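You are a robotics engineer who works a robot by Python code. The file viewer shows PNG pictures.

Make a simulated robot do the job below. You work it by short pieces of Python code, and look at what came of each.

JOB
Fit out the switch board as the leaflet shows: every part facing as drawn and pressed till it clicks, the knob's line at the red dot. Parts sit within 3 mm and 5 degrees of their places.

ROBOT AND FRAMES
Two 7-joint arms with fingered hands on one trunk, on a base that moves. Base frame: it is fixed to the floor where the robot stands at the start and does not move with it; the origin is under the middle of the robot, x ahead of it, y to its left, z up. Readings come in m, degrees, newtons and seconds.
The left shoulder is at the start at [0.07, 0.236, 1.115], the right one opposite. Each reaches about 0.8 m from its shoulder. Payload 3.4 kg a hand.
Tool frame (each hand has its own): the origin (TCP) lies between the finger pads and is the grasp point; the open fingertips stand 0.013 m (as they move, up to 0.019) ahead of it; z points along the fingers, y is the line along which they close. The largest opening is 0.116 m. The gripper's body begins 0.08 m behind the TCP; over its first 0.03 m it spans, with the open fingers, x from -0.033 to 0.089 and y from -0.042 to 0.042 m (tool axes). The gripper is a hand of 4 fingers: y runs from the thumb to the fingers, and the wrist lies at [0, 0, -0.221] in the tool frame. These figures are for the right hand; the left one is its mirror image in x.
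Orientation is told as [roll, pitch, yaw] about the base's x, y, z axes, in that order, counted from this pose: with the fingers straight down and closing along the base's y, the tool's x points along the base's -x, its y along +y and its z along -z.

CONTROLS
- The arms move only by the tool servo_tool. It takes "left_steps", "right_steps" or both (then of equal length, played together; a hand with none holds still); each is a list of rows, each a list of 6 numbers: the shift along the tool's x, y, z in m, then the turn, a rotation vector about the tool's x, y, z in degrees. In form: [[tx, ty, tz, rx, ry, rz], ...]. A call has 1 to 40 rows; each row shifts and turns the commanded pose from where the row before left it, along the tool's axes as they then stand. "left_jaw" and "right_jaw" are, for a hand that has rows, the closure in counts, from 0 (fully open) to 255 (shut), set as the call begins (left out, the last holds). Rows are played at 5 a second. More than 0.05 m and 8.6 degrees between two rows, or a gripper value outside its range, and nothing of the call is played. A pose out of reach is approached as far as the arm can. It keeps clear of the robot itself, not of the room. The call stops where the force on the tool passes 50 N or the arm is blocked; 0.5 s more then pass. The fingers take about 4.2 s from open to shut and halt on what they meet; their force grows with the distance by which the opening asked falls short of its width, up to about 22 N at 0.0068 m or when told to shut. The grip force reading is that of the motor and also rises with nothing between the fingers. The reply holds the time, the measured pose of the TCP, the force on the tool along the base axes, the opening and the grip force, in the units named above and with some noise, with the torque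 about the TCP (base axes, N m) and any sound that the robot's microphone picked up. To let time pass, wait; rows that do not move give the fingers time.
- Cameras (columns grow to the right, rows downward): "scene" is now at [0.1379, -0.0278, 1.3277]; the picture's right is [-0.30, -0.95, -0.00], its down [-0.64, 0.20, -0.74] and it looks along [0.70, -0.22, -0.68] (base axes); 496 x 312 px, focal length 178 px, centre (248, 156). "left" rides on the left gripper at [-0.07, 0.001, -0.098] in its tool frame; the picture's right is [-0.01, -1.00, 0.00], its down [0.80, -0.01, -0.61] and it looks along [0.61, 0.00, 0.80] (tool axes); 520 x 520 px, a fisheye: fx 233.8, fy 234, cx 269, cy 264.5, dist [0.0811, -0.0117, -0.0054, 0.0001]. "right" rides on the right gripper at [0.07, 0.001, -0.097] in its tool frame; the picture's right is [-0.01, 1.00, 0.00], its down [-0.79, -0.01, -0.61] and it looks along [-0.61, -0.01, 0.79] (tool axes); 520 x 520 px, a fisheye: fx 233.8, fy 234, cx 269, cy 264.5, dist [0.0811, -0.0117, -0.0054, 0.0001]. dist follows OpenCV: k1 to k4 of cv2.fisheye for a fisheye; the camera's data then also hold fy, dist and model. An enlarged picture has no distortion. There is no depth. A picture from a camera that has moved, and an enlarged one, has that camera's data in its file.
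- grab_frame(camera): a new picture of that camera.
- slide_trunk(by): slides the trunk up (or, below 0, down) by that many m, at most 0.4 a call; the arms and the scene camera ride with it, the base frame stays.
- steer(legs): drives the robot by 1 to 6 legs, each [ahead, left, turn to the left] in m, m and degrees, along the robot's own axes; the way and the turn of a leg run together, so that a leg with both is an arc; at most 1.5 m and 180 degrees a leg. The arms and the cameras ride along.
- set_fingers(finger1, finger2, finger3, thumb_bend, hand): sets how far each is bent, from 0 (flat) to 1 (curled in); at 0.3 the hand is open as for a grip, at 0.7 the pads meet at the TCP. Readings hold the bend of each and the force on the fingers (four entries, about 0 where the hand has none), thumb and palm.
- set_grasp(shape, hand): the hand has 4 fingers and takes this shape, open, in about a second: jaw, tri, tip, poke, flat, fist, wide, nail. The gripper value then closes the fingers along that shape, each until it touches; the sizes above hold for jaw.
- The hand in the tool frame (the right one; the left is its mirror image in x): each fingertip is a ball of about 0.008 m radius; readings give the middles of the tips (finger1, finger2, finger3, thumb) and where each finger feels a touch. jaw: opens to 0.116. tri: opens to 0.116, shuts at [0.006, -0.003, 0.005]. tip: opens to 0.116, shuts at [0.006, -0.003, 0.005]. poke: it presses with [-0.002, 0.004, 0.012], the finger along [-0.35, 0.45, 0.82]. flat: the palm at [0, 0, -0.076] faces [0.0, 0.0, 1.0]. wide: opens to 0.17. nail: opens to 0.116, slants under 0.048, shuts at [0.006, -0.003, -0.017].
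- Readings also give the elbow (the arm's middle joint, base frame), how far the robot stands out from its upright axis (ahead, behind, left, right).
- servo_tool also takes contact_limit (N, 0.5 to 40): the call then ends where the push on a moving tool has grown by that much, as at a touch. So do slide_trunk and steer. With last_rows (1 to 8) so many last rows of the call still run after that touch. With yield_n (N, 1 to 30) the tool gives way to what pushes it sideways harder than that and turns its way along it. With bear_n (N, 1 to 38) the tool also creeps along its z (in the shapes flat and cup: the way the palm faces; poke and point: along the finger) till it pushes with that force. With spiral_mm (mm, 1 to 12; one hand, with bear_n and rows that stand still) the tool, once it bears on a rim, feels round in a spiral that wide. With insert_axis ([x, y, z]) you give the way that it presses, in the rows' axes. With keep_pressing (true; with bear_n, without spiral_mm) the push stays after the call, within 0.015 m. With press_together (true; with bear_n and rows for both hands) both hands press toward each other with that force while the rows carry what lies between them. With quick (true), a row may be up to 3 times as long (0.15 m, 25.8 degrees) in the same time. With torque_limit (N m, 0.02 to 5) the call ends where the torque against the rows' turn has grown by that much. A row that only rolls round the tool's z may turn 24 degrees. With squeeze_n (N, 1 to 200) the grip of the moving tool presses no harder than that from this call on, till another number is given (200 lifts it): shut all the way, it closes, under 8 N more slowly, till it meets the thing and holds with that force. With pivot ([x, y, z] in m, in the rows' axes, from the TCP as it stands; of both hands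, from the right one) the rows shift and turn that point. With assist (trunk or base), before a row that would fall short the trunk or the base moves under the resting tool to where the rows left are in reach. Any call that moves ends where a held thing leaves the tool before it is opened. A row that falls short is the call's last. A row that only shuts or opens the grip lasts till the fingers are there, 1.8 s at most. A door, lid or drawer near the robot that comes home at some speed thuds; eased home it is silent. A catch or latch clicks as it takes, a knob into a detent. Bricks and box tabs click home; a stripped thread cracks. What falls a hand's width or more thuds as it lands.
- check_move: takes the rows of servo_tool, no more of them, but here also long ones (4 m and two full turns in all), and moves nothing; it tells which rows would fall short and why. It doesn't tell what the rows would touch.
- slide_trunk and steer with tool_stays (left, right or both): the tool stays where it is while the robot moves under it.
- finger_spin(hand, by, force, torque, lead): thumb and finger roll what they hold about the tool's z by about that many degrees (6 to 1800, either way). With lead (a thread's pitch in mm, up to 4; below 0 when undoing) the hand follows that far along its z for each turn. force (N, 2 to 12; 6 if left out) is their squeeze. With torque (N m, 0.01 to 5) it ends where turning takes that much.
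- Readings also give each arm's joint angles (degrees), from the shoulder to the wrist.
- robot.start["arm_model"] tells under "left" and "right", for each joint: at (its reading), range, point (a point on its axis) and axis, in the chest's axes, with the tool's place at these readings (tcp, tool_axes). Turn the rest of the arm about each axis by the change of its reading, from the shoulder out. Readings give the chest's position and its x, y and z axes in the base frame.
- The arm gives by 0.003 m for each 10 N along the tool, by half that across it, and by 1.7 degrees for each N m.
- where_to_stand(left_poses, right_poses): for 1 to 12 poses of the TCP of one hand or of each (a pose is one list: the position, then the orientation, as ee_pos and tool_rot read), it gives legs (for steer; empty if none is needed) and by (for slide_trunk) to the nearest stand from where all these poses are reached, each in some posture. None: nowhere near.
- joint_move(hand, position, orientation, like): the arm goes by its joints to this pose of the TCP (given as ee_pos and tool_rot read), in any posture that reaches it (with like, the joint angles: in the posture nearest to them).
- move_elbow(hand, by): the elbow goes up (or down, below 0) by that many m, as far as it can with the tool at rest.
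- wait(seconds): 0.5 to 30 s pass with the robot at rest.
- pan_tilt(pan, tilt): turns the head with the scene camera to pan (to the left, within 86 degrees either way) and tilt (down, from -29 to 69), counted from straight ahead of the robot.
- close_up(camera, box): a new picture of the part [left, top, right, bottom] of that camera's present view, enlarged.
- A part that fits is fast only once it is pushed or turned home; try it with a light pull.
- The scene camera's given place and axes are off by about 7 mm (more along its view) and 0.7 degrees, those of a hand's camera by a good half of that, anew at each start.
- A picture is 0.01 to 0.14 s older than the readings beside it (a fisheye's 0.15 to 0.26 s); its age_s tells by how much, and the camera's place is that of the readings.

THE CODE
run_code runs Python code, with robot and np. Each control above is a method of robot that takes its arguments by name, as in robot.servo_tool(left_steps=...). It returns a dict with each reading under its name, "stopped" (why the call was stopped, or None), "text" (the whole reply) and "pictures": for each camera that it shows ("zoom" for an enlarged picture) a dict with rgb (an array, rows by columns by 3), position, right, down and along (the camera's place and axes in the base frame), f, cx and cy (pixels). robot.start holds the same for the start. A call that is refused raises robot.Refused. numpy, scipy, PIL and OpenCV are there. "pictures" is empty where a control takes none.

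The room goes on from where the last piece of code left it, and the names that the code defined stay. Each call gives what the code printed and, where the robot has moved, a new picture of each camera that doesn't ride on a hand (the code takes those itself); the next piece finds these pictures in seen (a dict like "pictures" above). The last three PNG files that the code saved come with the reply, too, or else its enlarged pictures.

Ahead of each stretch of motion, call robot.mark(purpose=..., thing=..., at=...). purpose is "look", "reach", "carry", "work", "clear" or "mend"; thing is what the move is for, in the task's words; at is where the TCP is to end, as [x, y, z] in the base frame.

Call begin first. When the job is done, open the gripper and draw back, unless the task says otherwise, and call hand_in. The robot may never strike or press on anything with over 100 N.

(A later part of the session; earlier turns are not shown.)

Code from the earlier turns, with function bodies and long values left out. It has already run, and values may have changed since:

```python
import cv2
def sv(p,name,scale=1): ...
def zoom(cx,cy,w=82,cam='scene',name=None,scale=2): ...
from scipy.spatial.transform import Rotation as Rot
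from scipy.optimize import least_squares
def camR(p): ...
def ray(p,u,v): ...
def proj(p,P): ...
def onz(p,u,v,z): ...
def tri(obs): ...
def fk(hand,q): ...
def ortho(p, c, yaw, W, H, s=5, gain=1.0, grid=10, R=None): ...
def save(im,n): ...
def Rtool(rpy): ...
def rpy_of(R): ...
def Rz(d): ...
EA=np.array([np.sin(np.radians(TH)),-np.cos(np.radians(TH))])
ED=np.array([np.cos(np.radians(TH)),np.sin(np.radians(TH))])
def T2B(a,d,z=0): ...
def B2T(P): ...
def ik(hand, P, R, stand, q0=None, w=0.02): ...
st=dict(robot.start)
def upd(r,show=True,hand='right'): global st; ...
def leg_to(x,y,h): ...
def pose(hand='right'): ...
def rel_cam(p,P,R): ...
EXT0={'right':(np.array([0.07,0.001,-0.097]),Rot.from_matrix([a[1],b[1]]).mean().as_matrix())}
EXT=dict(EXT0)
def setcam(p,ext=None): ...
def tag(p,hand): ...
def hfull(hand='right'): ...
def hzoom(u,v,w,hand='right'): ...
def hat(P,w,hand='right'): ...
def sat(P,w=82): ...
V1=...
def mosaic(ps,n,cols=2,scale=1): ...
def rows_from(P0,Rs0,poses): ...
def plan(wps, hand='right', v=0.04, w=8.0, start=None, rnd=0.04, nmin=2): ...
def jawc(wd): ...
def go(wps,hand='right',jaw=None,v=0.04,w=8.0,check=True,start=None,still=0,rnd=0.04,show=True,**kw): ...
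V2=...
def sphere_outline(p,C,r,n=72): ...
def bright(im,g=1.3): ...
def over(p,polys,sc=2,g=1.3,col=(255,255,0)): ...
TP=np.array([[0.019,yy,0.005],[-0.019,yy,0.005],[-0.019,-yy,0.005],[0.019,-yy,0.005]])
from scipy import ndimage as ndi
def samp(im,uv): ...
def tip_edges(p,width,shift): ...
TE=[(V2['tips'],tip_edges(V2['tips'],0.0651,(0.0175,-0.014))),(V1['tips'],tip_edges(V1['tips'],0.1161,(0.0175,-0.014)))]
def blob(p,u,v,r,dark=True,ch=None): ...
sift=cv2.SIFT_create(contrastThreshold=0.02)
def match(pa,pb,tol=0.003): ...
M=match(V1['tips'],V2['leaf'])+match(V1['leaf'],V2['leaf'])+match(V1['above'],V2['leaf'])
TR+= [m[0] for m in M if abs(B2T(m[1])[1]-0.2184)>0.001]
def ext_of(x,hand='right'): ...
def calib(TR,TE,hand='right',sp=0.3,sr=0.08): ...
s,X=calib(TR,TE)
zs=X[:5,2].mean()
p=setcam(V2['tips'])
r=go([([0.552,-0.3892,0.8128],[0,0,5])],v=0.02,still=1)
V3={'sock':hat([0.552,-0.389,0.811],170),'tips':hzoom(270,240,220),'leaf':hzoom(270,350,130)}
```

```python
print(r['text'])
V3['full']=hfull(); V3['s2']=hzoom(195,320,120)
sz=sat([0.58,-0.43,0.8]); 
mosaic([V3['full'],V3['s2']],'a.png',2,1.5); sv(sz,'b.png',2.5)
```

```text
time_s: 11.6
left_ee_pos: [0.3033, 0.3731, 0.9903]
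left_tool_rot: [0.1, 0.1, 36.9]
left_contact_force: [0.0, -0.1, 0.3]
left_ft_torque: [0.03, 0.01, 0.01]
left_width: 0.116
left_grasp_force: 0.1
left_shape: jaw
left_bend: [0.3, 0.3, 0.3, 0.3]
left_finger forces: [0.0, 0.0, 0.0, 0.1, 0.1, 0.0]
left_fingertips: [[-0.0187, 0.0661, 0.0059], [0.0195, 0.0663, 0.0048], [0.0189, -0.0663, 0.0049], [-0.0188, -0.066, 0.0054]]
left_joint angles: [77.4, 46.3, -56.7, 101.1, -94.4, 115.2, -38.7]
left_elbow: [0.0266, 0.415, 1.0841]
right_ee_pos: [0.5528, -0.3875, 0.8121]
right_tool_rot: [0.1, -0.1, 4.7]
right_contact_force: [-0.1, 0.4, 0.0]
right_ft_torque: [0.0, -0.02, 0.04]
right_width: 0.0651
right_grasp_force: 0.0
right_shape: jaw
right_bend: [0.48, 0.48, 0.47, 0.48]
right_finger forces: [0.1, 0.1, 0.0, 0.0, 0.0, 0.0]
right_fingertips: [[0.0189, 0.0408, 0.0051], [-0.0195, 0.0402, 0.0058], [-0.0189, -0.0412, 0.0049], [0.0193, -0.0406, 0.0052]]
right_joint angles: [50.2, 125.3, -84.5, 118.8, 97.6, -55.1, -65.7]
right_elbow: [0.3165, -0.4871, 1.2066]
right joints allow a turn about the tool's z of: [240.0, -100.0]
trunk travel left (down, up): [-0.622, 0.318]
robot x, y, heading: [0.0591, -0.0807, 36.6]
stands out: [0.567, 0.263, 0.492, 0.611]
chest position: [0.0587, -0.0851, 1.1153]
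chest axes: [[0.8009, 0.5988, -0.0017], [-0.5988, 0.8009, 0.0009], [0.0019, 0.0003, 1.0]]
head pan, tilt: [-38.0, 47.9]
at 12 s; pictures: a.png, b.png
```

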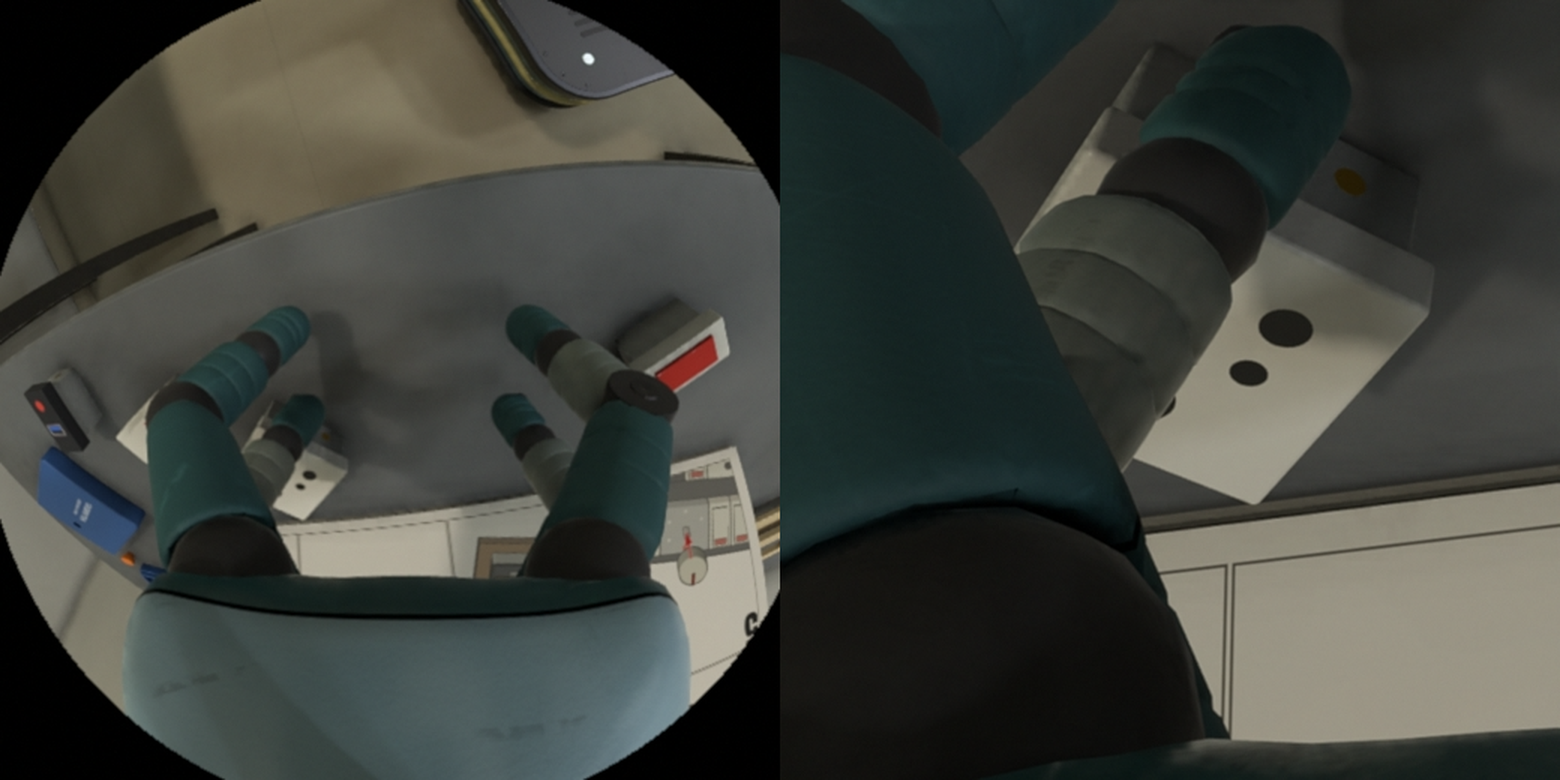

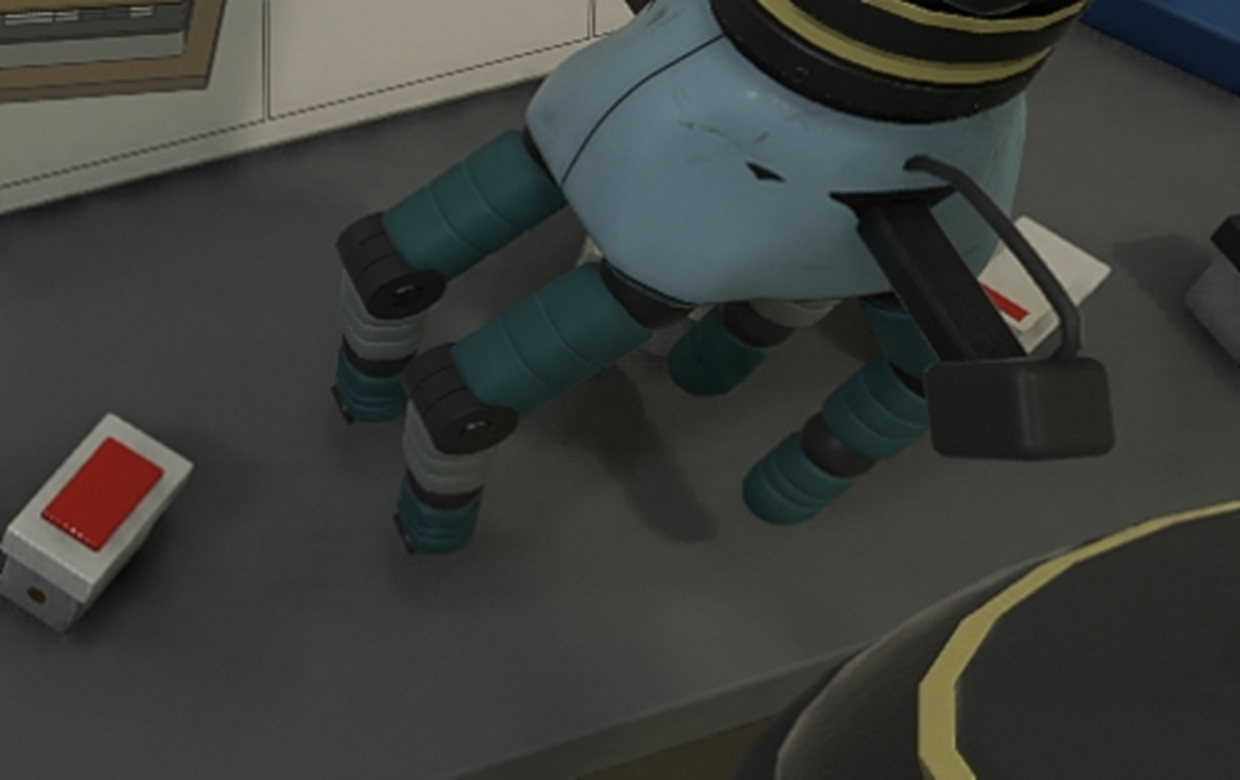

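```python
def settle(hand='right',show=True):
    P0=np.array(st[hand+'_ee_pos']); r=upd(robot.wait(seconds=0.5),False)
    if show: print('   settled t',r['time_s'],r[hand+'_ee_pos'],r[hand+'_tool_rot'],'moved',((np.array(r[hand+'_ee_pos'])-P0)*1000).round(1),'F',r.get(hand+'_mean force',r[hand+'_contact_force']),'w',r[hand+'_width'],{k:v for k,v in r.items() if 'sound' in k or 'hear' in k})
    return r
settle()
V3={'s2':hzoom(195,320,120),'tips':hzoom(270,240,220),'lamp':hat([0.535,-0.274,0.811],100),'leaf':hzoom(330,350,130),'leaf2':hzoom(455,345,90),'full':hfull()}
p=V3['s2']
C=np.array([onz(p,(u-780)/1.5,v/1.5,0.811) for u,v in [(1430,310),(1257,504),(1093,148),(1286,328),(1248,373)]]); print(C)
print(np.linalg.norm(C[1]-C[0]),np.linalg.norm(C[2]-C[0]),np.degrees(np.arctan2(*(C[1]-C[0])[[1,0]])),(C[1]+C[2])/2,B2T((C[1]+C[2])/2))
for V in (V1,V2,V3):
    for k,p in V.items(): print(p['t'],k,p['R'].T@(p['raw'][0]-p['P']),Rot.from_matrix(p['R'].T@p['raw'][1]@EXT0['right'][1].T).as_rotvec(degrees=True))
print(robot.check_move(right_steps=[[0,0,0,0,0,0]])['text'])
```

```text
settled t 12.1 [0.5527, -0.3878, 0.8119] [0.0, -0.1, 4.7] moved [-0.1 -0.3 -0.2] F [0.05, -0.28, -0.04] w 0.0651 {}
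[[ 0.6036 -0.4107  0.811 ]
 [ 0.6468 -0.4361  0.811 ]
 [ 0.5802 -0.4465  0.811 ]
 [ 0.6084 -0.4284  0.811 ]
 [ 0.6176 -0.434   0.811 ]]
0.050126850878666716 0.04276836804188676 -30.41721648883152 [ 0.6135 -0.4413  0.811 ] [0.7992 0.0986 0.811 ]
7.5 full [ 0.0675  0.0018 -0.094 ] [-0.0112  0.0869 -0.0786]
7.5 sock [ 0.0675  0.0018 -0.094 ] [-0.0112  0.0869 -0.0786]
7.5 lamp [ 0.0675  0.0018 -0.094 ] [-0.0112  0.0869 -0.0786]
7.5 leaf [ 0.0675  0.0018 -0.094 ] [-0.0112  0.0869 -0.0786]
7.5 above [ 0.0675  0.0018 -0.094 ] [-0.0112  0.0869 -0.0786]
7.5 tips [ 0.0675  0.0018 -0.094 ] [-0.0112  0.0869 -0.0786]
7.5 p4 [ 0.0675  0.0018 -0.094 ] [-0.0112  0.0869 -0.0786]
10.2 full [ 0.0696  0.0014 -0.095 ] [-0.0012 -0.1132 -0.0445]
10.2 sock [ 0.0696  0.0014 -0.095 ] [-0.0012 -0.1132 -0.0445]
10.2 lamp [ 0.0696  0.0014 -0.095 ] [-0.0012 -0.1132 -0.0445]
10.2 leaf [ 0.0696  0.0014 -0.095 ] [-0.0012 -0.1132 -0.0445]
10.2 tips [ 0.0696  0.0014 -0.095 ] [-0.0012 -0.1132 -0.0445]
12.1 s2 [ 0.0701  0.0023 -0.0961] [-0.1765 -0.0629 -0.0928]
12.1 tips [ 0.0701  0.0023 -0.0961] [-0.1765 -0.0629 -0.0928]
12.1 lamp [ 0.0701  0.0023 -0.0961] [-0.1765 -0.0629 -0.0928]
12.1 leaf [ 0.0701  0.0023 -0.0961] [-0.1765 -0.0629 -0.0928]
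12.1 leaf2 [ 0.0701  0.0023 -0.0961] [-0.1765 -0.0629 -0.0928]
12.1 full [ 0.0701  0.0023 -0.0961] [-0.1765 -0.0629 -0.0928]
every row is in reach
right fingertips at the last pose, as now bent (base frame): [[0.53, -0.35, 0.806], [0.568, -0.347, 0.806], [0.575, -0.427, 0.806], [0.537, -0.431, 0.806]]
at 12 s; pictures: scene, 093_zoom.png, 094_zoom.png, 095_zoom.png
```

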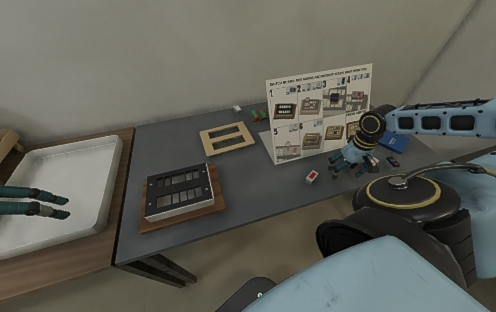

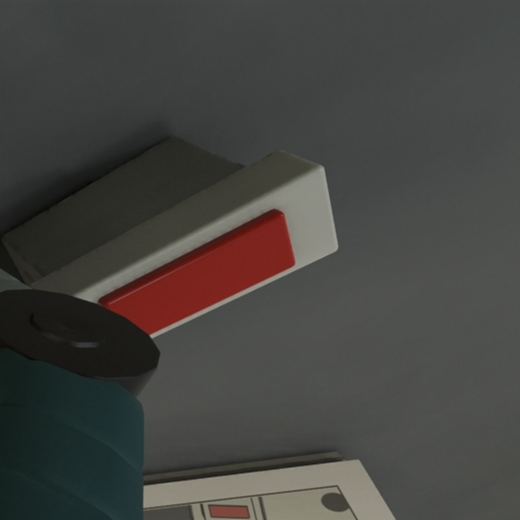

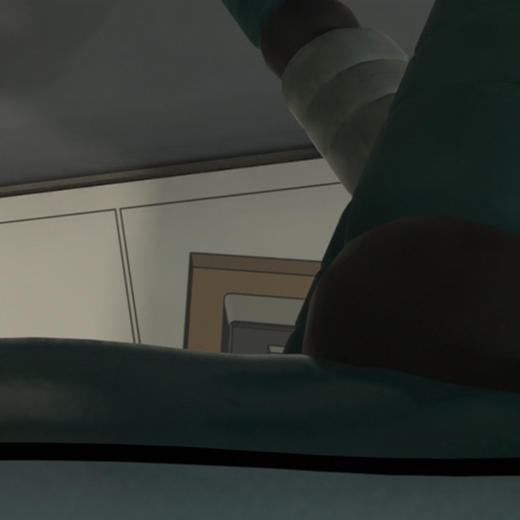

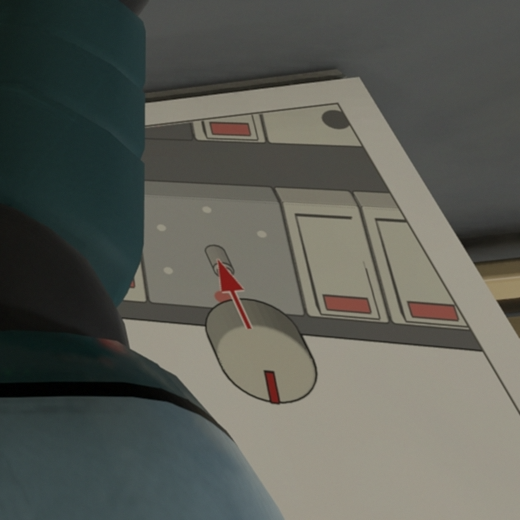

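```python
mosaic([bright(V3['full']['rgb'],1),bright(V3['s2']['rgb']),ortho(V3['s2'],[0.6135,-0.4413,0.811],-30,104,104,s=5)],'a.png',3)
```

```text
at 12 s; pictures: a.png
```

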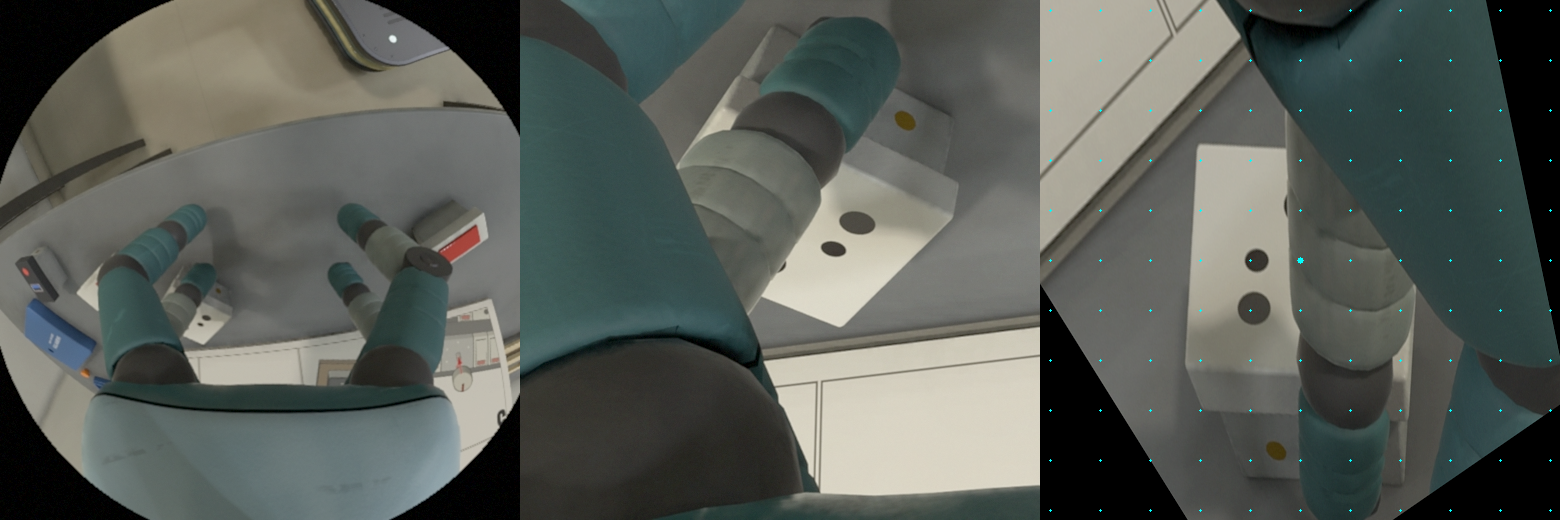

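```python
p=setcam(V1['above']); Psw2=onz(p,237,705-520,0.812); print('sw2',Psw2)
robot.mark(purpose='mend',thing='socket',at=[0.6135,-0.442,0.813])
r=go([([0.5527,-0.3878,0.845],[0,0,4]),([0.6135,-0.442,0.845],[0,0,-33])],v=0.03,rnd=0.02)
settle()
V4={'sock':hat([0.6135,-0.442,0.811],140),'tips':hzoom(270,240,220),'leaf':hzoom(290,330,130),'sw2':hat(Psw2,110),'full':hfull()}
mosaic([V4['full'],V4['sw2'],V4['leaf'],ortho(V4['sock'],[0.6135,-0.442,0.811],-33,60,60,s=10)],'a.png')
```

```text
sw2 [ 0.5974 -0.5122  0.812 ]
t 14.0 stopped None | {"right joints allow a turn about the tool's z of": [240.0, -130.0]}
   ee_pos=[0.6132, -0.442, 0.8447] tool_rot=[0.0, 0.1, -32.7] contact_force=[-0.2, -0.6, 0.5] width=0.0651 grasp_force=0.0 finger forces=[0.1, 0.0, 0.1, 0.0, 0.1, 0.0] joint angles=[48.7, 120.5, -77.8, 99.3, 107.2, -63.5, -43.4] elbow=[0.3393, -0.4817, 1.1928] base [0.059, -0.0807, 36.6] chest [0.0588, -0.0852, 1.1153]
   rows 8 err mm [-0.3  0.  -0.3]
   settled t 14.5 [0.6133, -0.4421, 0.8446] [0.0, 0.0, -32.7] moved [ 0.1 -0.1 -0.1] F [-0.35, -0.3, -0.11] w 0.0651 {}
at 15 s; pictures: scene, a.png
```

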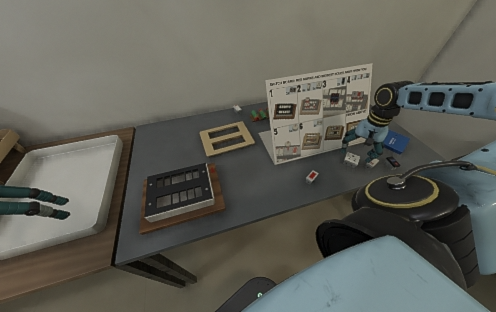

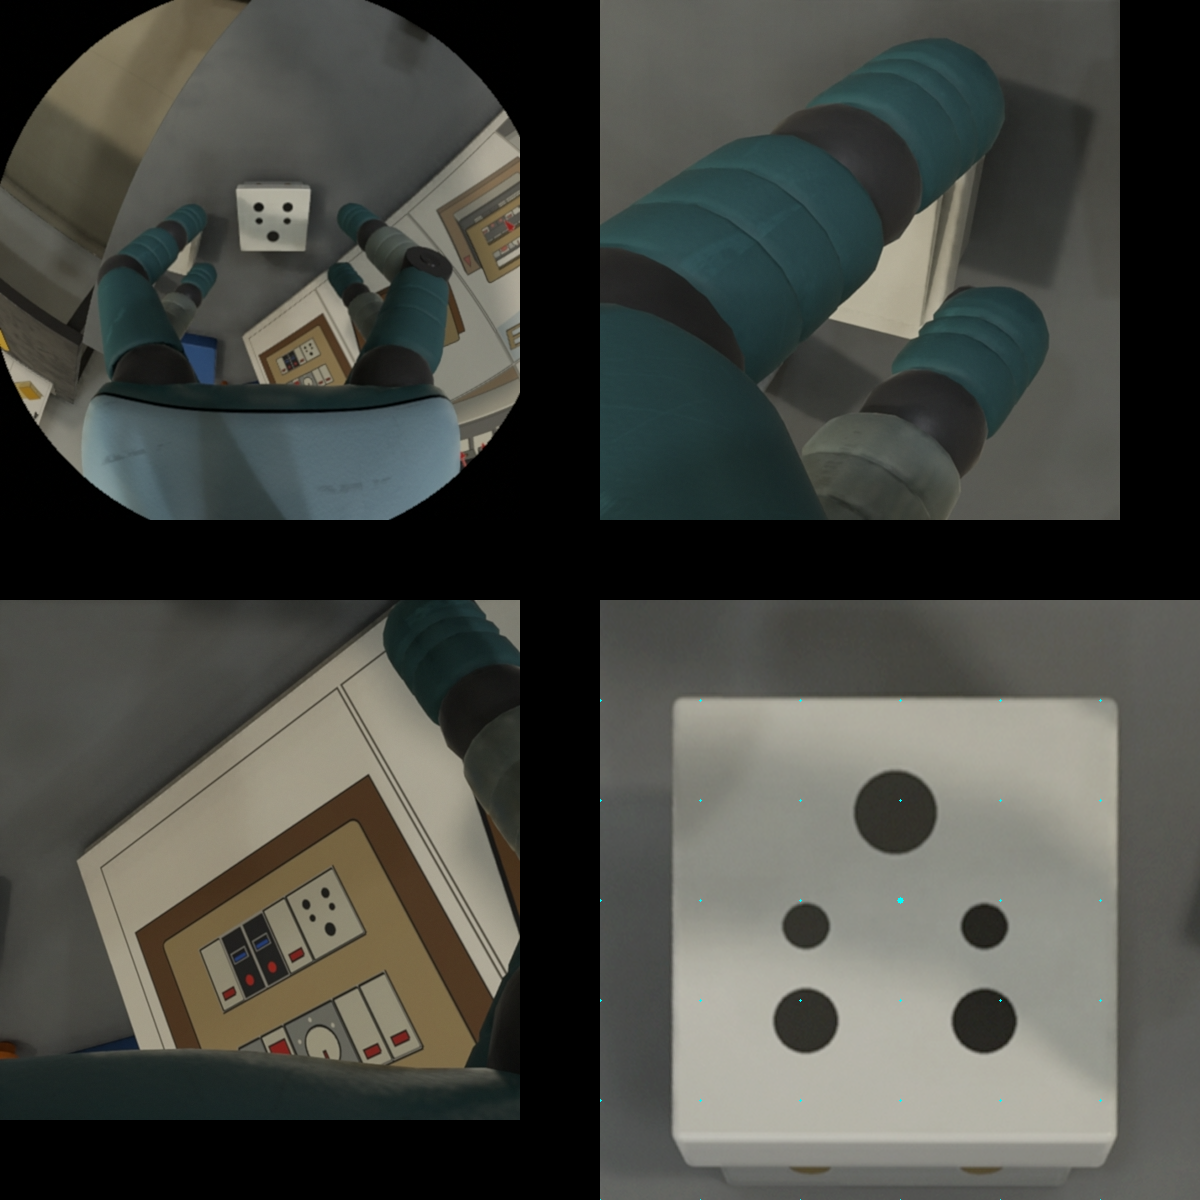

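```python
LP=X[5:]; 
Lt=np.array([B2T(P) for P in LP]); k=np.polyfit(Lt[:,2],Lt[:,1],1); print(k)
eu=np.r_[EA,0]; ev=np.r_[ED*k[0],1]; ev/=np.linalg.norm(ev); RL=np.c_[eu,ev,np.cross(eu,ev)]; cL=T2B(0.76,np.polyval(k,0.86),0.86)
def plane_tracks(pics,c,R,W,H,s=3,half=18,srch=18,nf=60,thr=0.88):
    O=[];Mk=[]
    for p in pics:
        o=ortho(p,c,0,W,H,s=s,grid=0,R=R); f=o.astype(float)
        ok=(f.sum(2)>0)&((f[...,1]+f[...,2])/2-f[...,0]<8); ok=ndi.binary_closing(ok,iterations=4)
        g=cv2.cvtColor(o,cv2.COLOR_RGB2GRAY).astype(np.float32); g=ndi.gaussian_filter(g,1.2)-ndi.gaussian_filter(g,6)
        O.append(g); Mk.append(ndi.minimum_filter(ok,2*half+9,mode='constant'))
    tr=[]; used=[]
    for i in range(len(pics)):
        F=cv2.goodFeaturesToTrack(O[i],nf,0.1,30,mask=Mk[i].astype(np.uint8),blockSize=15)
        for x,y in ([] if F is None else F[:,0].astype(int)):
            if any(np.hypot(x-a,y-b)<35 for a,b in used) or min(x,y)<half+srch or x>W*s-half-srch-2 or y>H*s-half-srch-2: continue
            T=O[i][y-half:y+half+1,x-half:x+half+1]; obs={pics[i]['t']:(i,x,y,1.)}
            for j in range(len(pics)):
                if pics[j]['t']==pics[i]['t'] or not Mk[j][y,x]: continue
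                cc=cv2.matchTemplate(O[j][y-half-srch:y+half+srch+1,x-half-srch:x+half+srch+1],T,cv2.TM_CCOEFF_NORMED); b,a=np.unravel_index(cc.argmax(),cc.shape)
                if cc[b,a]>thr and 0<a<2*srch and 0<b<2*srch and cc[b,a]>obs.get(pics[j]['t'],(0,0,0,0))[3]:
                    da=0.5*(cc[b,a-1]-cc[b,a+1])/(cc[b,a-1]-2*cc[b,a]+cc[b,a+1]); db=0.5*(cc[b-1,a]-cc[b+1,a])/(cc[b-1,a]-2*cc[b,a]+cc[b+1,a])
                    obs[pics[j]['t']]=(j,x+a+da-srch,y+b+db-srch,cc[b,a])
            if len(obs)>1:
                used.append((x,y)); tr.append([(pics[j],proj(pics[j],c+(((xx+0.5)/s-W/2)*R[:,0]+(H/2-(yy_+0.5)/s)*R[:,1])/1000)[0]) for j,xx,yy_,_ in obs.values()])
    return tr
V4['leaf2']=hzoom(460,220,100)
pics=[setcam(p) for p in (V4['leaf'],V4['leaf2'],V2['leaf'],V3['leaf'],V3['leaf2'],V1['leaf'],V1['tips'],V1['above'])]
TL=plane_tracks(pics,cL,RL,460,180)
print(len(TL)); 
for t in TL: print([p['t'] for p,_ in t],B2T(tri([(p,*uv) for p,uv in t])[0]),tri([(p,*uv) for p,uv in t])[1])
```

```text
[ 0.5806 -0.2851]
35
[14.5, 7.5] [0.8653 0.2    0.8333] [0.001, 0.001]
[14.5, 7.5] [0.8637 0.214  0.8574] [0.0011, 0.0011]
[14.5, 7.5] [0.8382 0.1881 0.8132] [0.001, 0.001]
[14.5, 7.5] [0.9266 0.1892 0.8127] [0.0011, 0.0011]
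[14.5, 7.5] [0.8636 0.2077 0.8467] [0.001, 0.001]
[14.5, 7.5] [0.8886 0.2082 0.8468] [0.0011, 0.0011]
[14.5, 7.5] [0.8302 0.1764 0.7939] [0.0009, 0.0009]
[14.5, 7.5] [0.8766 0.2084 0.8475] [0.0011, 0.0011]
[14.5, 7.5] [0.9311 0.1777 0.7933] [0.001, 0.001]
[14.5, 10.2, 7.5] [0.7041 0.2107 0.855 ] [0.0014, 0.0009, 0.0005]
[14.5, 7.5] [0.6949 0.1995 0.8338] [0.0007, 0.0007]
[14.5, 10.2, 7.5] [0.7174 0.2082 0.8506] [0.0013, 0.001, 0.0004]
[14.5, 10.2, 12.1, 7.5] [0.7118 0.1827 0.8065] [0.0012, 0.0008, 0.0003, 0.0005]
[14.5, 10.2, 12.1, 7.5] [0.7048 0.1901 0.8191] [0.0013, 0.0008, 0.0003, 0.0005]
[14.5, 7.5] [0.6757 0.1961 0.8285] [0.0008, 0.0008]
[14.5, 10.2, 7.5] [0.7191 0.2025 0.8405] [0.0013, 0.001, 0.0005]
[14.5, 7.5] [0.6884 0.2044 0.8426] [0.0008, 0.0008]
[10.2, 7.5] [0.8133 0.1919 0.8209] [0.0004, 0.0004]
[10.2, 7.5] [0.7958 0.2083 0.8499] [0.0003, 0.0003]
[10.2, 7.5] [0.7379 0.1978 0.8314] [0.0003, 0.0003]
[10.2, 7.5] [0.7779 0.2058 0.8456] [0.0003, 0.0003]
[10.2, 7.5] [0.8062 0.1995 0.835 ] [0.0003, 0.0003]
[10.2, 12.1, 7.5] [0.7325 0.1766 0.7942] [0.0004, 0.0001, 0.0003]
[10.2, 14.5, 7.5] [0.7051 0.1949 0.828 ] [0.0009, 0.0012, 0.0005]
[12.1, 7.5] [0.5817 0.2114 0.8532] [0.0004, 0.0004]
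[12.1, 7.5] [0.5794 0.1987 0.8315] [0.0004, 0.0004]
[12.1, 7.5] [0.5657 0.2055 0.843 ] [0.0004, 0.0004]
[12.1, 7.5] [0.5919 0.2036 0.8399] [0.0004, 0.0004]
[12.1, 7.5] [0.542  0.1916 0.819 ] [0.0005, 0.0005]
[12.1, 7.5] [0.5552 0.1896 0.8155] [0.0005, 0.0005]
[12.1, 7.5] [0.55   0.1795 0.798 ] [0.0005, 0.0005]
[12.1, 7.5] [0.5646 0.1774 0.7946] [0.0005, 0.0005]
[7.5, 12.1] [0.5578 0.2013 0.8357] [0.0005, 0.0005]
[7.5, 12.1] [0.5422 0.2037 0.8397] [0.0006, 0.0006]
[7.5, 14.5] [0.9059 0.2009 0.8339] [0.0011, 0.0011]
at 15 s; pictures: 108_zoom.png
```

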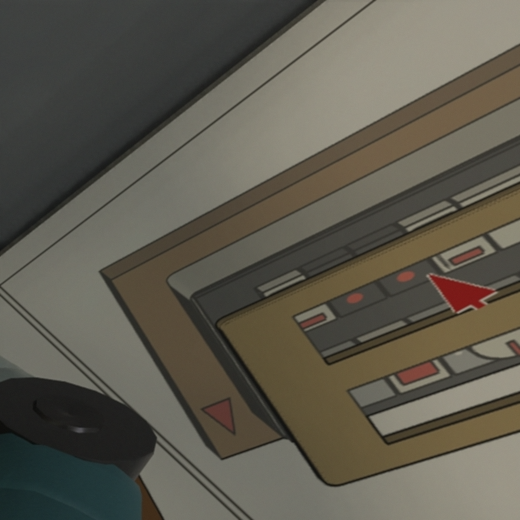

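```python
TRall=TR[:5]+TL
s,X=calib(TRall,TE); EXT['right']=ext_of(s.x); print(X[:5])
print(np.linalg.norm(X[1]-X[2]),np.linalg.norm(X[0]-(X[1]+X[2])/2))
def Rpart(yaw): # columns: a (right), d (away), up
    y=np.radians(yaw); return np.array([[np.sin(y),-np.cos(y),0],[np.cos(y),np.sin(y),0],[0,0,1]]).T
SOCK=np.array([[0,10.5,0],[9,-10.5,0],[-9,-10.5,0],[9,-1,0],[-9,-1,0]])/1000
def fit_pts(p,model,uv,c0,yaw0,zfix=None,full=False):
    def un(x):
        c=np.array(c0,float)+x[:3]/1000
        if zfix is not None: c[2]=zfix
        R=Rpart(yaw0+x[3])
        if full: R=R@Rot.from_rotvec([x[4],x[5],0],degrees=True).as_matrix()
        return c,R
    def f(x):
        c,R=un(x); return (proj(p,c+model@R.T)-uv).ravel()
    s=least_squares(f,np.zeros(6 if full else 4)); c,R=un(s.x)
    return c,yaw0+s.x[3],s.x[4:],np.sqrt(np.mean(s.fun**2))
p=setcam(V4['sock']); c0=np.array([0.6125,-0.4408,0.811])
uv=np.array([blob(p,*q,30) for q in proj(p,c0+SOCK@Rpart(-33).T)]); print(fit_pts(p,SOCK,uv,c0,-33),fit_pts(p,SOCK,uv,c0,-33,full=True))
for i in (0,1):
    p=setcam(TR[0][i][0]); print(fit_pts(p,SOCK,np.array([t[i][1] for t in TR[:5]]),[0.552,-0.389,0.811],5,full=True))
```

```text
ext [-0.77 -1.76 -3.43  0.27  0.26 -0.07 -0.31] sd [0.34 0.46 0.63 0.16 0.14 0.13 0.24] rms 0.35
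[[ 0.16 -0.37 -0.04 -0.05 -0.03  0.  ]
 [-0.23  0.56 -0.49  0.    0.05  0.03]
 [-0.3   0.29  0.05  0.02  0.    0.15]
 [ 0.48 -0.4   0.44  0.01 -0.03 -0.12]]
[[ 0.5623 -0.388   0.8108]
 [ 0.5422 -0.3988  0.8106]
 [ 0.5406 -0.3808  0.8107]
 [ 0.5517 -0.398   0.8107]
 [ 0.5501 -0.38    0.8108]]
0.018037399503880343 0.021036441937150437
(array([ 0.6129, -0.441 ,  0.8098]), np.float64(-32.99191805443453), array([], dtype=float64), np.float64(0.1591285888320324)) (array([ 0.6129, -0.441 ,  0.8099]), np.float64(-32.88939568497792), array([-0.0639,  0.4245]), np.float64(0.14370137739894823))
(array([ 0.5517, -0.3882,  0.8111]), np.float64(5.03269263382545), array([-0.1901,  0.7408]), np.float64(0.08254443989865003))
(array([ 0.552 , -0.3895,  0.8117]), np.float64(5.0611238989384875), array([0.3061, 0.1103]), np.float64(0.1132069755569574))
at 15 s; pictures: none, as the robot has not moved
```

```python
robot.mark(purpose='reach',thing='socket',at=[0.613,-0.441,0.8115])
r=go([([0.6129,-0.441,0.8113],[0,0,-33])],v=0.02,jaw=jawc(0.056),still=1)
def see_sock(c0,yaw,w=170,full=False):
    p=hat(c0,w); uv=np.array([blob(p,*q,int(p['f']*0.04)) for q in proj(p,np.array(c0)+SOCK@Rpart(yaw).T)]); return p,fit_pts(p,SOCK,uv,c0,yaw,full=full)
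p,ft=see_sock([0.6129,-0.441,0.8098],-33); P,R=pose(); off=R.T@(ft[0]-P); print(ft,off)
if ft[3]<1 and abs(off[0])<0.0015 and abs(off[1])<0.003:
    r=upd(robot.servo_tool(right_steps=[[0]*6],right_jaw=255,squeeze_n=15)); print(r['text'])
    p,ft=see_sock(ft[0],-33,full=True); P,R=pose(); print(ft,R.T@(ft[0]-P))
sv(p,'a.png',2)
```

```text
t 15.9 stopped None | {"right joints allow a turn about the tool's z of": [220.0, -130.0]}
   ee_pos=[0.6142, -0.4418, 0.8108] tool_rot=[0.1, -0.2, -33.3] contact_force=[0.1, 0.3, 1.1] width=0.0553 grasp_force=0.1 finger forces=[0.0, 0.0, 0.0, 0.0, 0.0, 0.1] joint angles=[47.7, 117.4, -81.9, 98.3, 105.9, -57.9, -42.1] elbow=[0.348, -0.4791, 1.185] base [0.059, -0.0807, 36.6] chest [0.0587, -0.0852, 1.1153]
   rows 5 err mm [ 1.3 -0.8 -0.5]
(array([ 0.614 , -0.4414,  0.8098]), np.float64(-33.197915354823756), array([], dtype=float64), np.float64(0.14465084835393519)) [0.0004 0.0002 0.001 ]
t 17.3 stopped None | {'left_mean force': [-0.05, -0.03, 0.11], 'right_mean force': [-0.12, 0.14, -0.03], 'right_touch': [[0.0191, 0.0238, 0.005], [-0.018, 0.0234, 0.0049], [-0.0189, -0.0215, 0.0041], [0.0191, -0.0212, 0.0037]], "right joints allow a turn about the tool's z of": [220.0, -130.0]}
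   ee_pos=[0.6144, -0.4415, 0.8106] tool_rot=[0.1, -0.2, -33.3] contact_force=[-0.8, 0.1, -0.6] width=0.0404 grasp_force=14.9 finger forces=[13.9, 13.5, 12.9, 0.0, 14.6, 0.0] joint angles=[47.7, 117.4, -81.9, 98.3, 105.8, -57.8, -42.0] elbow=[0.348, -0.4791, 1.185] base [0.0591, -0.0807, 36.6] chest [0.0588, -0.0852, 1.1153]
time_s: 17.3
left_ee_pos: [0.3034, 0.3729, 0.9904]
left_tool_rot: [0.1, 0.1, 36.9]
left_contact_force: [0.2, -0.2, -0.9]
left_mean force: [-0.05, -0.03, 0.11]
left_ft_torque: [0.01, 0.0, 0.0]
left_width: 0.116
left_grasp_force: 0.1
left_shape: jaw
left_bend: [0.3, 0.3, 0.3, 0.3]
left_finger forces: [0.0, 0.1, 0.0, 0.1, 0.0, 0.0]
left_fingertips: [[-0.0187, 0.0661, 0.0059], [0.0195, 0.0663, 0.0048], [0.0189, -0.0663, 0.0049], [-0.0188, -0.066, 0.0054]]
left_joint angles: [77.4, 46.3, -56.7, 101.1, -94.4, 115.2, -38.7]
left_elbow: [0.0266, 0.415, 1.0841]
right_ee_pos: [0.6144, -0.4415, 0.8106]
right_tool_rot: [0.1, -0.2, -33.3]
right_contact_force: [-0.8, 0.1, -0.6]
right_mean force: [-0.12, 0.14, -0.03]
right_ft_torque: [-0.02, -0.01, -0.02]
right_width: 0.0404
right_grasp_force: 14.9
right_shape: jaw
right_bend: [0.56, 0.56, 0.57, 0.56]
right_finger forces: [13.9, 13.5, 12.9, 0.0, 14.6, 0.0]
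right_fingertips: [[0.0187, 0.0281, 0.0051], [-0.0192, 0.0282, 0.0051], [-0.0184, -0.0269, 0.004], [0.0189, -0.0274, 0.0037]]
right_touch: [[0.0191, 0.0238, 0.005], [-0.018, 0.0234, 0.0049], [-0.0189, -0.0215, 0.0041], [0.0191, -0.0212, 0.0037]]
right_joint angles: [47.7, 117.4, -81.9, 98.3, 105.8, -57.8, -42.0]
right_elbow: [0.348, -0.4791, 1.185]
right joints allow a turn about the tool's z of: [220.0, -130.0]
trunk travel left (down, up): [-0.622, 0.318]
robot x, y, heading: [0.0591, -0.0807, 36.6]
stands out: [0.567, 0.263, 0.492, 0.667]
chest position: [0.0588, -0.0852, 1.1153]
chest axes: [[0.8009, 0.5989, -0.0017], [-0.5989, 0.8009, 0.0011], [0.0021, 0.0002, 1.0]]
head pan, tilt: [-38.0, 47.9]
(array([ 0.6147, -0.4409,  0.8108]), np.float64(-33.95172687196893), array([-0.439 , -0.2203]), np.float64(0.11597996321634223)) [ 0.0001  0.0007 -0.0002]
at 17 s; pictures: scene, a.png
```

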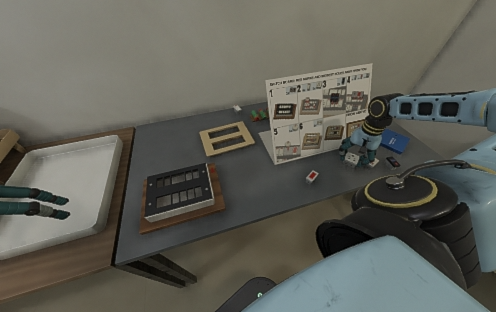

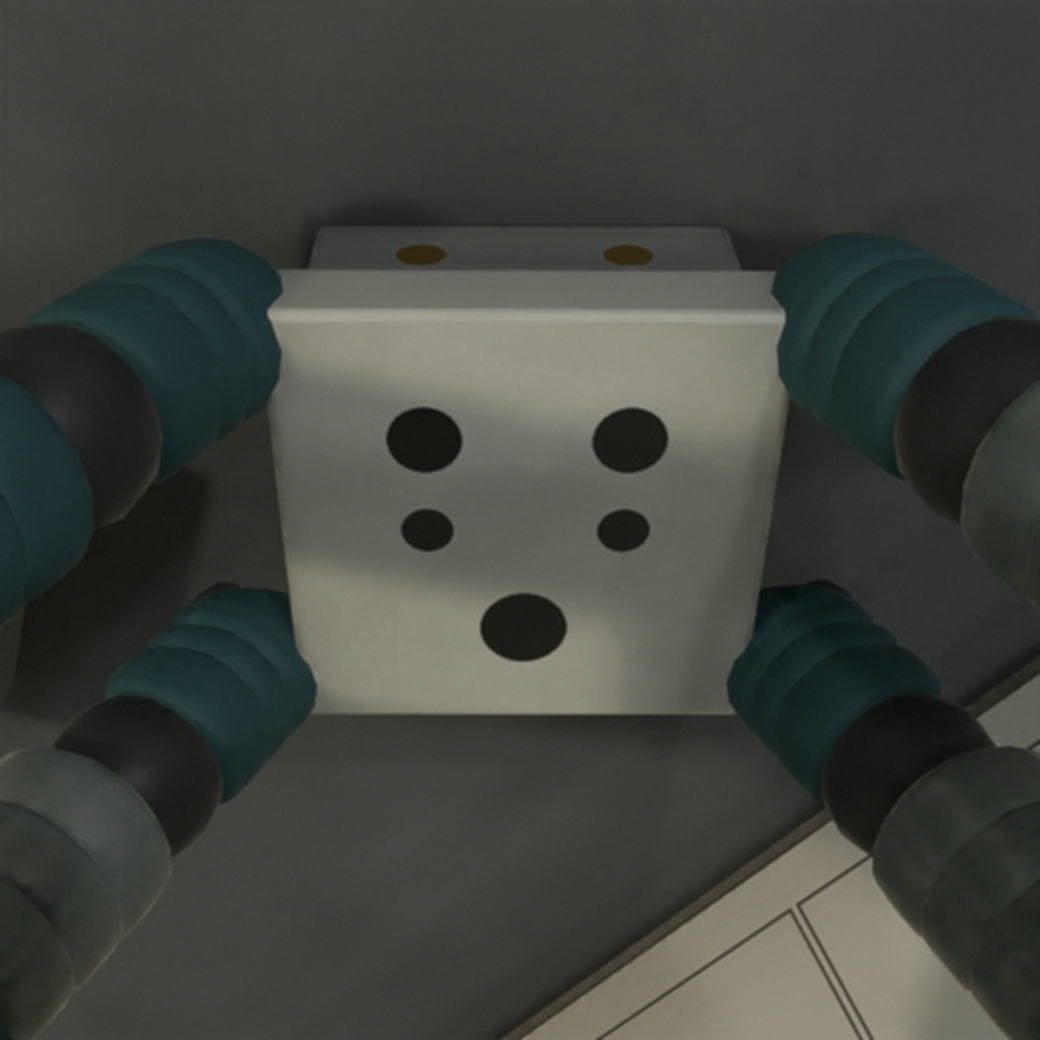

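```python
BC=np.array([0.484,0.160,0.842]); BY=17.2
def bpt(a,d,z=0): return BC+Rpart(BY)@np.array([a,d,z])/1000
T=bpt(-46,-35.5,60)
robot.mark(purpose='carry',thing='socket',at=list(bpt(-46,-35.5,14)))
r=go([([0.6144,-0.4415,0.90],[0,0,-30]),(bpt(-46,-35.5,85),[0,0,BY+0.6]),(T,[0,0,BY+0.6])],v=0.045,rnd=0.05)
settle()
V5={'full':hfull(),'wide':hzoom(255,200,280),'sock':hat(pose()[0],170)}
mosaic([bright(V5[k]['rgb'],1) for k in V5],'a.png',3)
save(ortho(V5['wide'],BC,BY,230,170,gain=1.4),'b.png')
```

```text
t 22.5 stopped None | {'right_touch': [[0.0185, 0.0234, 0.0042], [-0.0196, 0.023, 0.0042], [-0.0185, -0.0226, 0.0044], [0.0185, -0.0226, 0.0036]], "right joints allow a turn about the tool's z of": [180.0, -170.0]}
   ee_pos=[0.4334, 0.1916, 0.9015] tool_rot=[-0.1, 0.1, 17.8] contact_force=[0.1, 0.5, -0.1] width=0.0401 grasp_force=15.2 finger forces=[13.8, 13.6, 14.4, 0.0, 12.9, 0.0] joint angles=[82.2, 14.9, -79.1, 87.2, 81.9, -98.4, -0.1] elbow=[0.4953, -0.1037, 1.0844] base [0.059, -0.0807, 36.6] chest [0.0584, -0.0823, 1.1161]
   rows 19 err mm [-3.1 -1.8 -0.5]
   settled t 23.0 [0.4335, 0.1914, 0.9014] [-0.1, 0.1, 17.8] moved [ 0.1 -0.2 -0.1] F [0.21, -0.31, -0.24] w 0.0401 {}
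at 23 s; pictures: scene, a.png, b.png
```

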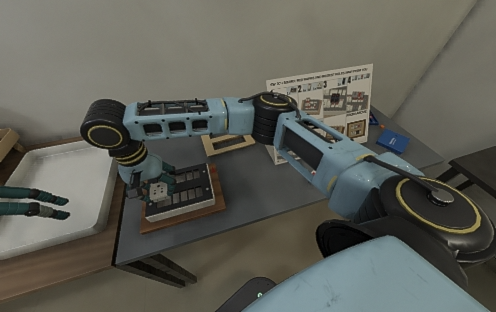

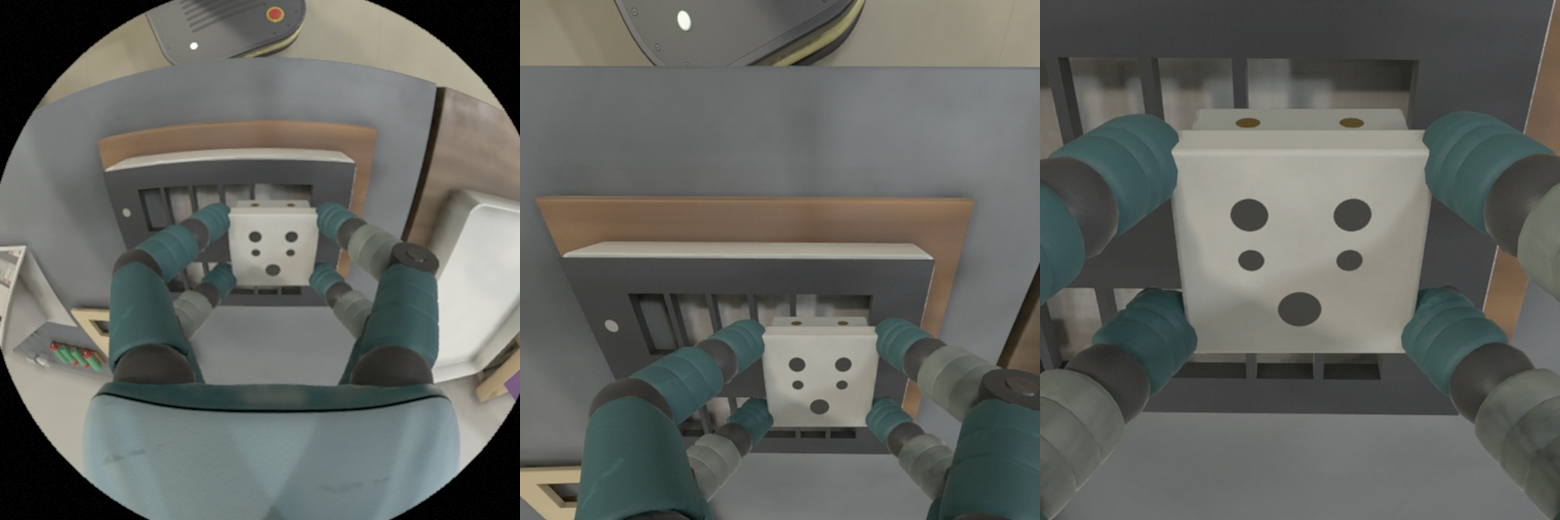

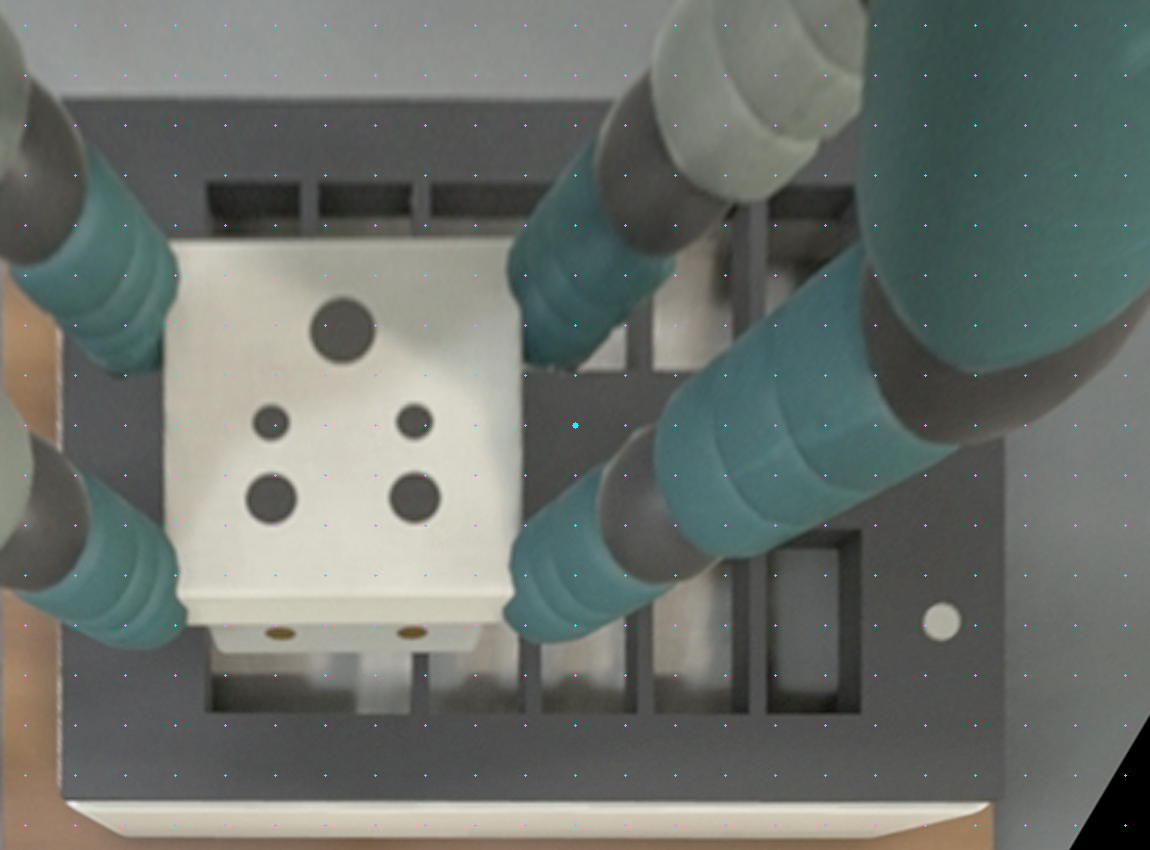

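```python
BD=dict(pw=96.8,ph=72.1,sw=19.5,sl=37.5,rp=35.5)
SLOTS={'sock':(-46,-1,2),'n3':(-11.5,-1,1),'n4':(11.5,-1,1),'n5':(34.5,-1,1),'n6':(57.5,-1,1),'f1':(-57.5,1,1),'f2':(-34.5,1,1),'dim':(0,1,2),'f5':(34.5,1,1),'f6':(57.5,1,1)}
FILLED=set()
def rect_samples(cx,cy,hx,hy,z,nx,ny,m=0.85,sides='LRNF'):
    P=[];N=[];T=[]
    for s_,sg in (('L',-1),('R',1)):
        if s_ in sides:
            for t in np.linspace(-m,m,ny): P.append([cx+sg*hx,cy+t*hy,z]); N.append([sg,0,0]); T.append([0,1,0])
    for s_,sg in (('N',-1),('F',1)):
        if s_ in sides:
            for t in np.linspace(-m,m,nx): P.append([cx+t*hx,cy+sg*hy,z]); N.append([0,sg,0]); T.append([1,0,0])
    return np.c_[P,N,T]
def board_model(D=None):
    D=D or BD; E=[rect_samples(0,0,D['pw'],D['ph'],0,40,24,0.95,'LRF')]
    for k,(a,row,n) in SLOTS.items():
        if k not in FILLED: E.append(rect_samples(a,row*D['rp'],(D['sw']+23*(n-1))/2,D['sl']/2,0,7*n,12))
    return np.vstack(E)
def tealmask(p):
    f=ndi.gaussian_filter(p['rgb'].astype(float),(1.5,1.5,0)); return ndi.binary_dilation(((f[...,1]+f[...,2])/2-f[...,0])/(f.mean(2)+3)>0.25,iterations=4)
def held_mask(p,box):
    m=np.zeros(p['rgb'].shape[:2],np.uint8)
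    if box is not None and 'P' in p:
        hx,hy,z0,z1=box; C=np.array([[sx*hx,sy*hy,z] for sx in(-1,1) for sy in(-1,1) for z in (z0,z1)])/1000
        cv2.fillConvexPoly(m,cv2.convexHull(proj(p,p['P']+C@p['R'].T).astype(np.int32)),1)
    return m>0
def find_edges(p,E,c,R,rng,mask,thr=0.05,near=True):
    g=np.log(ndi.gaussian_filter(p['rgb'].astype(float).mean(2),0.8)+8)
    s=np.linspace(-rng,rng,41); out=[]; H,W=g.shape
    for i,e in enumerate(E):
        pts=e[:3]+s[:,None,None]*e[3:6]+np.array([-0.8,-0.4,0,0.4,0.8])[None,:,None]*e[6:9]
        uv=proj(p,c+pts.reshape(-1,3)@R.T/1000).reshape(41,5,2)
        if uv.min()<2 or uv[...,0].max()>W-2 or uv[...,1].max()>H-2 or mask[uv[...,1].astype(int),uv[...,0].astype(int)].any(): continue
        step=np.linalg.norm(uv[1,2]-uv[0,2]); pr=ndi.gaussian_filter1d(samp(g,uv).mean(1),max(0.5/step,0.5),mode='nearest'); gr=np.abs(np.gradient(pr))/step
        ks=[k for k in range(1,40) if gr[k]>=gr[k-1] and gr[k]>gr[k+1] and gr[k]>thr*0.5 and gr[k]>0.25*gr.max()]
        if not ks: continue
        k=min(ks,key=lambda k:abs(k-20)) if near else max(ks,key=lambda k:gr[k]); d=0.5*(gr[k-1]-gr[k+1])/(gr[k-1]-2*gr[k]+gr[k+1])
        out.append((i,uv[k,2]+d*(uv[k+1,2]-uv[k,2])))
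    return out
def edge_res(p,E,obs,c,R):
    if not obs: return np.zeros(0)
    I=[o[0] for o in obs]; uv=np.array([o[1] for o in obs]); e=E[I]
    a=proj(p,c+e[:,:3]@R.T/1000); t=proj(p,c+(e[:,:3]+e[:,6:9])@R.T/1000)-a; nn=proj(p,c+(e[:,:3]+e[:,3:6])@R.T/1000)-a
    t/=np.linalg.norm(t,axis=1)[:,None]; n=np.c_[-t[:,1],t[:,0]]; return ((uv-a)*n).sum(1)/(nn*n).sum(1)
def fit_edges(ps,E,c0,yaw0,rngs=(1.5,1.0,0.6,0.6),held=None,zfix=None,full=False,near=True,tilt=(0,0)):
    ps=[setcam(p) if 'hand' in p else p for p in ps]; masks=[tealmask(p)|held_mask(p,held) for p in ps]; x=np.r_[0,0,0,0,tilt].astype(float); c0=np.array(c0,float)
    def un(x):
        c=c0+x[:3]/1000
        if zfix is not None: c[2]=zfix
        return c,Rpart(yaw0+x[3])@Rot.from_rotvec([*(x[4:6] if full else tilt),0],degrees=True).as_matrix()
    for rng in rngs:
        obs=[find_edges(p,E,*un(x),rng,m,near=near) for p,m in zip(ps,masks)]
        s=least_squares(lambda x:np.concatenate([edge_res(p,E,o,*un(x)) for p,o in zip(ps,obs)]+[x*1e-3]),x,loss='cauchy',f_scale=rng/5); x=s.x
    c,R=un(x); res=s.fun[:-6]
    return dict(c=c,yaw=yaw0+x[3],tilt=x[4:6],R=R,n=len(res),inl=int((np.abs(res)<0.25).sum()),med=float(np.median(np.abs(res))),obs=obs,ps=ps)
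def pf(f,nm=''): print(nm,'c',f['c'].round(5),'yaw %.2f'%f['yaw'],'tilt',f['tilt'].round(2),'n',f['n'],'inl',f['inl'],'med %.3f'%f['med'])
def draw(p,E,f,sc=2,g=1.4):
    p=setcam(p) if 'hand' in p else p
    return over(p,[proj(p,f['c']+np.array([e[:3]-0.4*e[6:9],e[:3]+0.4*e[6:9]])@f['R'].T/1000) for e in E],sc,g)
V5['right']=hzoom(180,215,150); V5['left']=hzoom(300,190,130)
p=V5['wide']; o=p['position']; c1=bpt((534-575)/5,(425-449)/5); c1=o+(c1-o)*23/22.4
E=board_model(); ps=[V5['sock'],V5['right'],V5['left']]
f5=fit_edges(ps,E,c1,17.0,held=(24,24,-1,24)); pf(f5)
f5f=fit_edges(ps,E,f5['c'],f5['yaw'],held=(24,24,-1,24),full=True); pf(f5f)
keys=list(BD)
def fd(x):
    E_=board_model(dict(zip(keys,x[6:]))); c=f5f['c']+x[:3]/1000; R=f5f['R']@Rot.from_rotvec(x[3:6],degrees=True).as_matrix()
    return np.concatenate([edge_res(p,E_,o,c,R) for p,o in zip(f5f['ps'],f5f['obs'])])
s=least_squares(fd,np.r_[np.zeros(6),[BD[k] for k in keys]],loss='cauchy',f_scale=0.1); print(s.x,np.median(np.abs(s.fun)))
mosaic([draw(p,E,f5,sc=1.5) for p in ps+[V5['wide']]],'a.png')
```

```text
c [0.4796 0.1663 0.8379] yaw 17.09 tilt [0. 0.] n 296 inl 251 med 0.105
 c [0.4796 0.1663 0.8379] yaw 17.09 tilt [ 0.04 -0.02] n 294 inl 257 med 0.099
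[ 0.1392  0.0049 -0.0476 -0.0608  0.0969  0.008  96.7743 71.9199 19.7287 38.0185 35.3946] 0.03305400982366623
at 23 s; pictures: a.png
```

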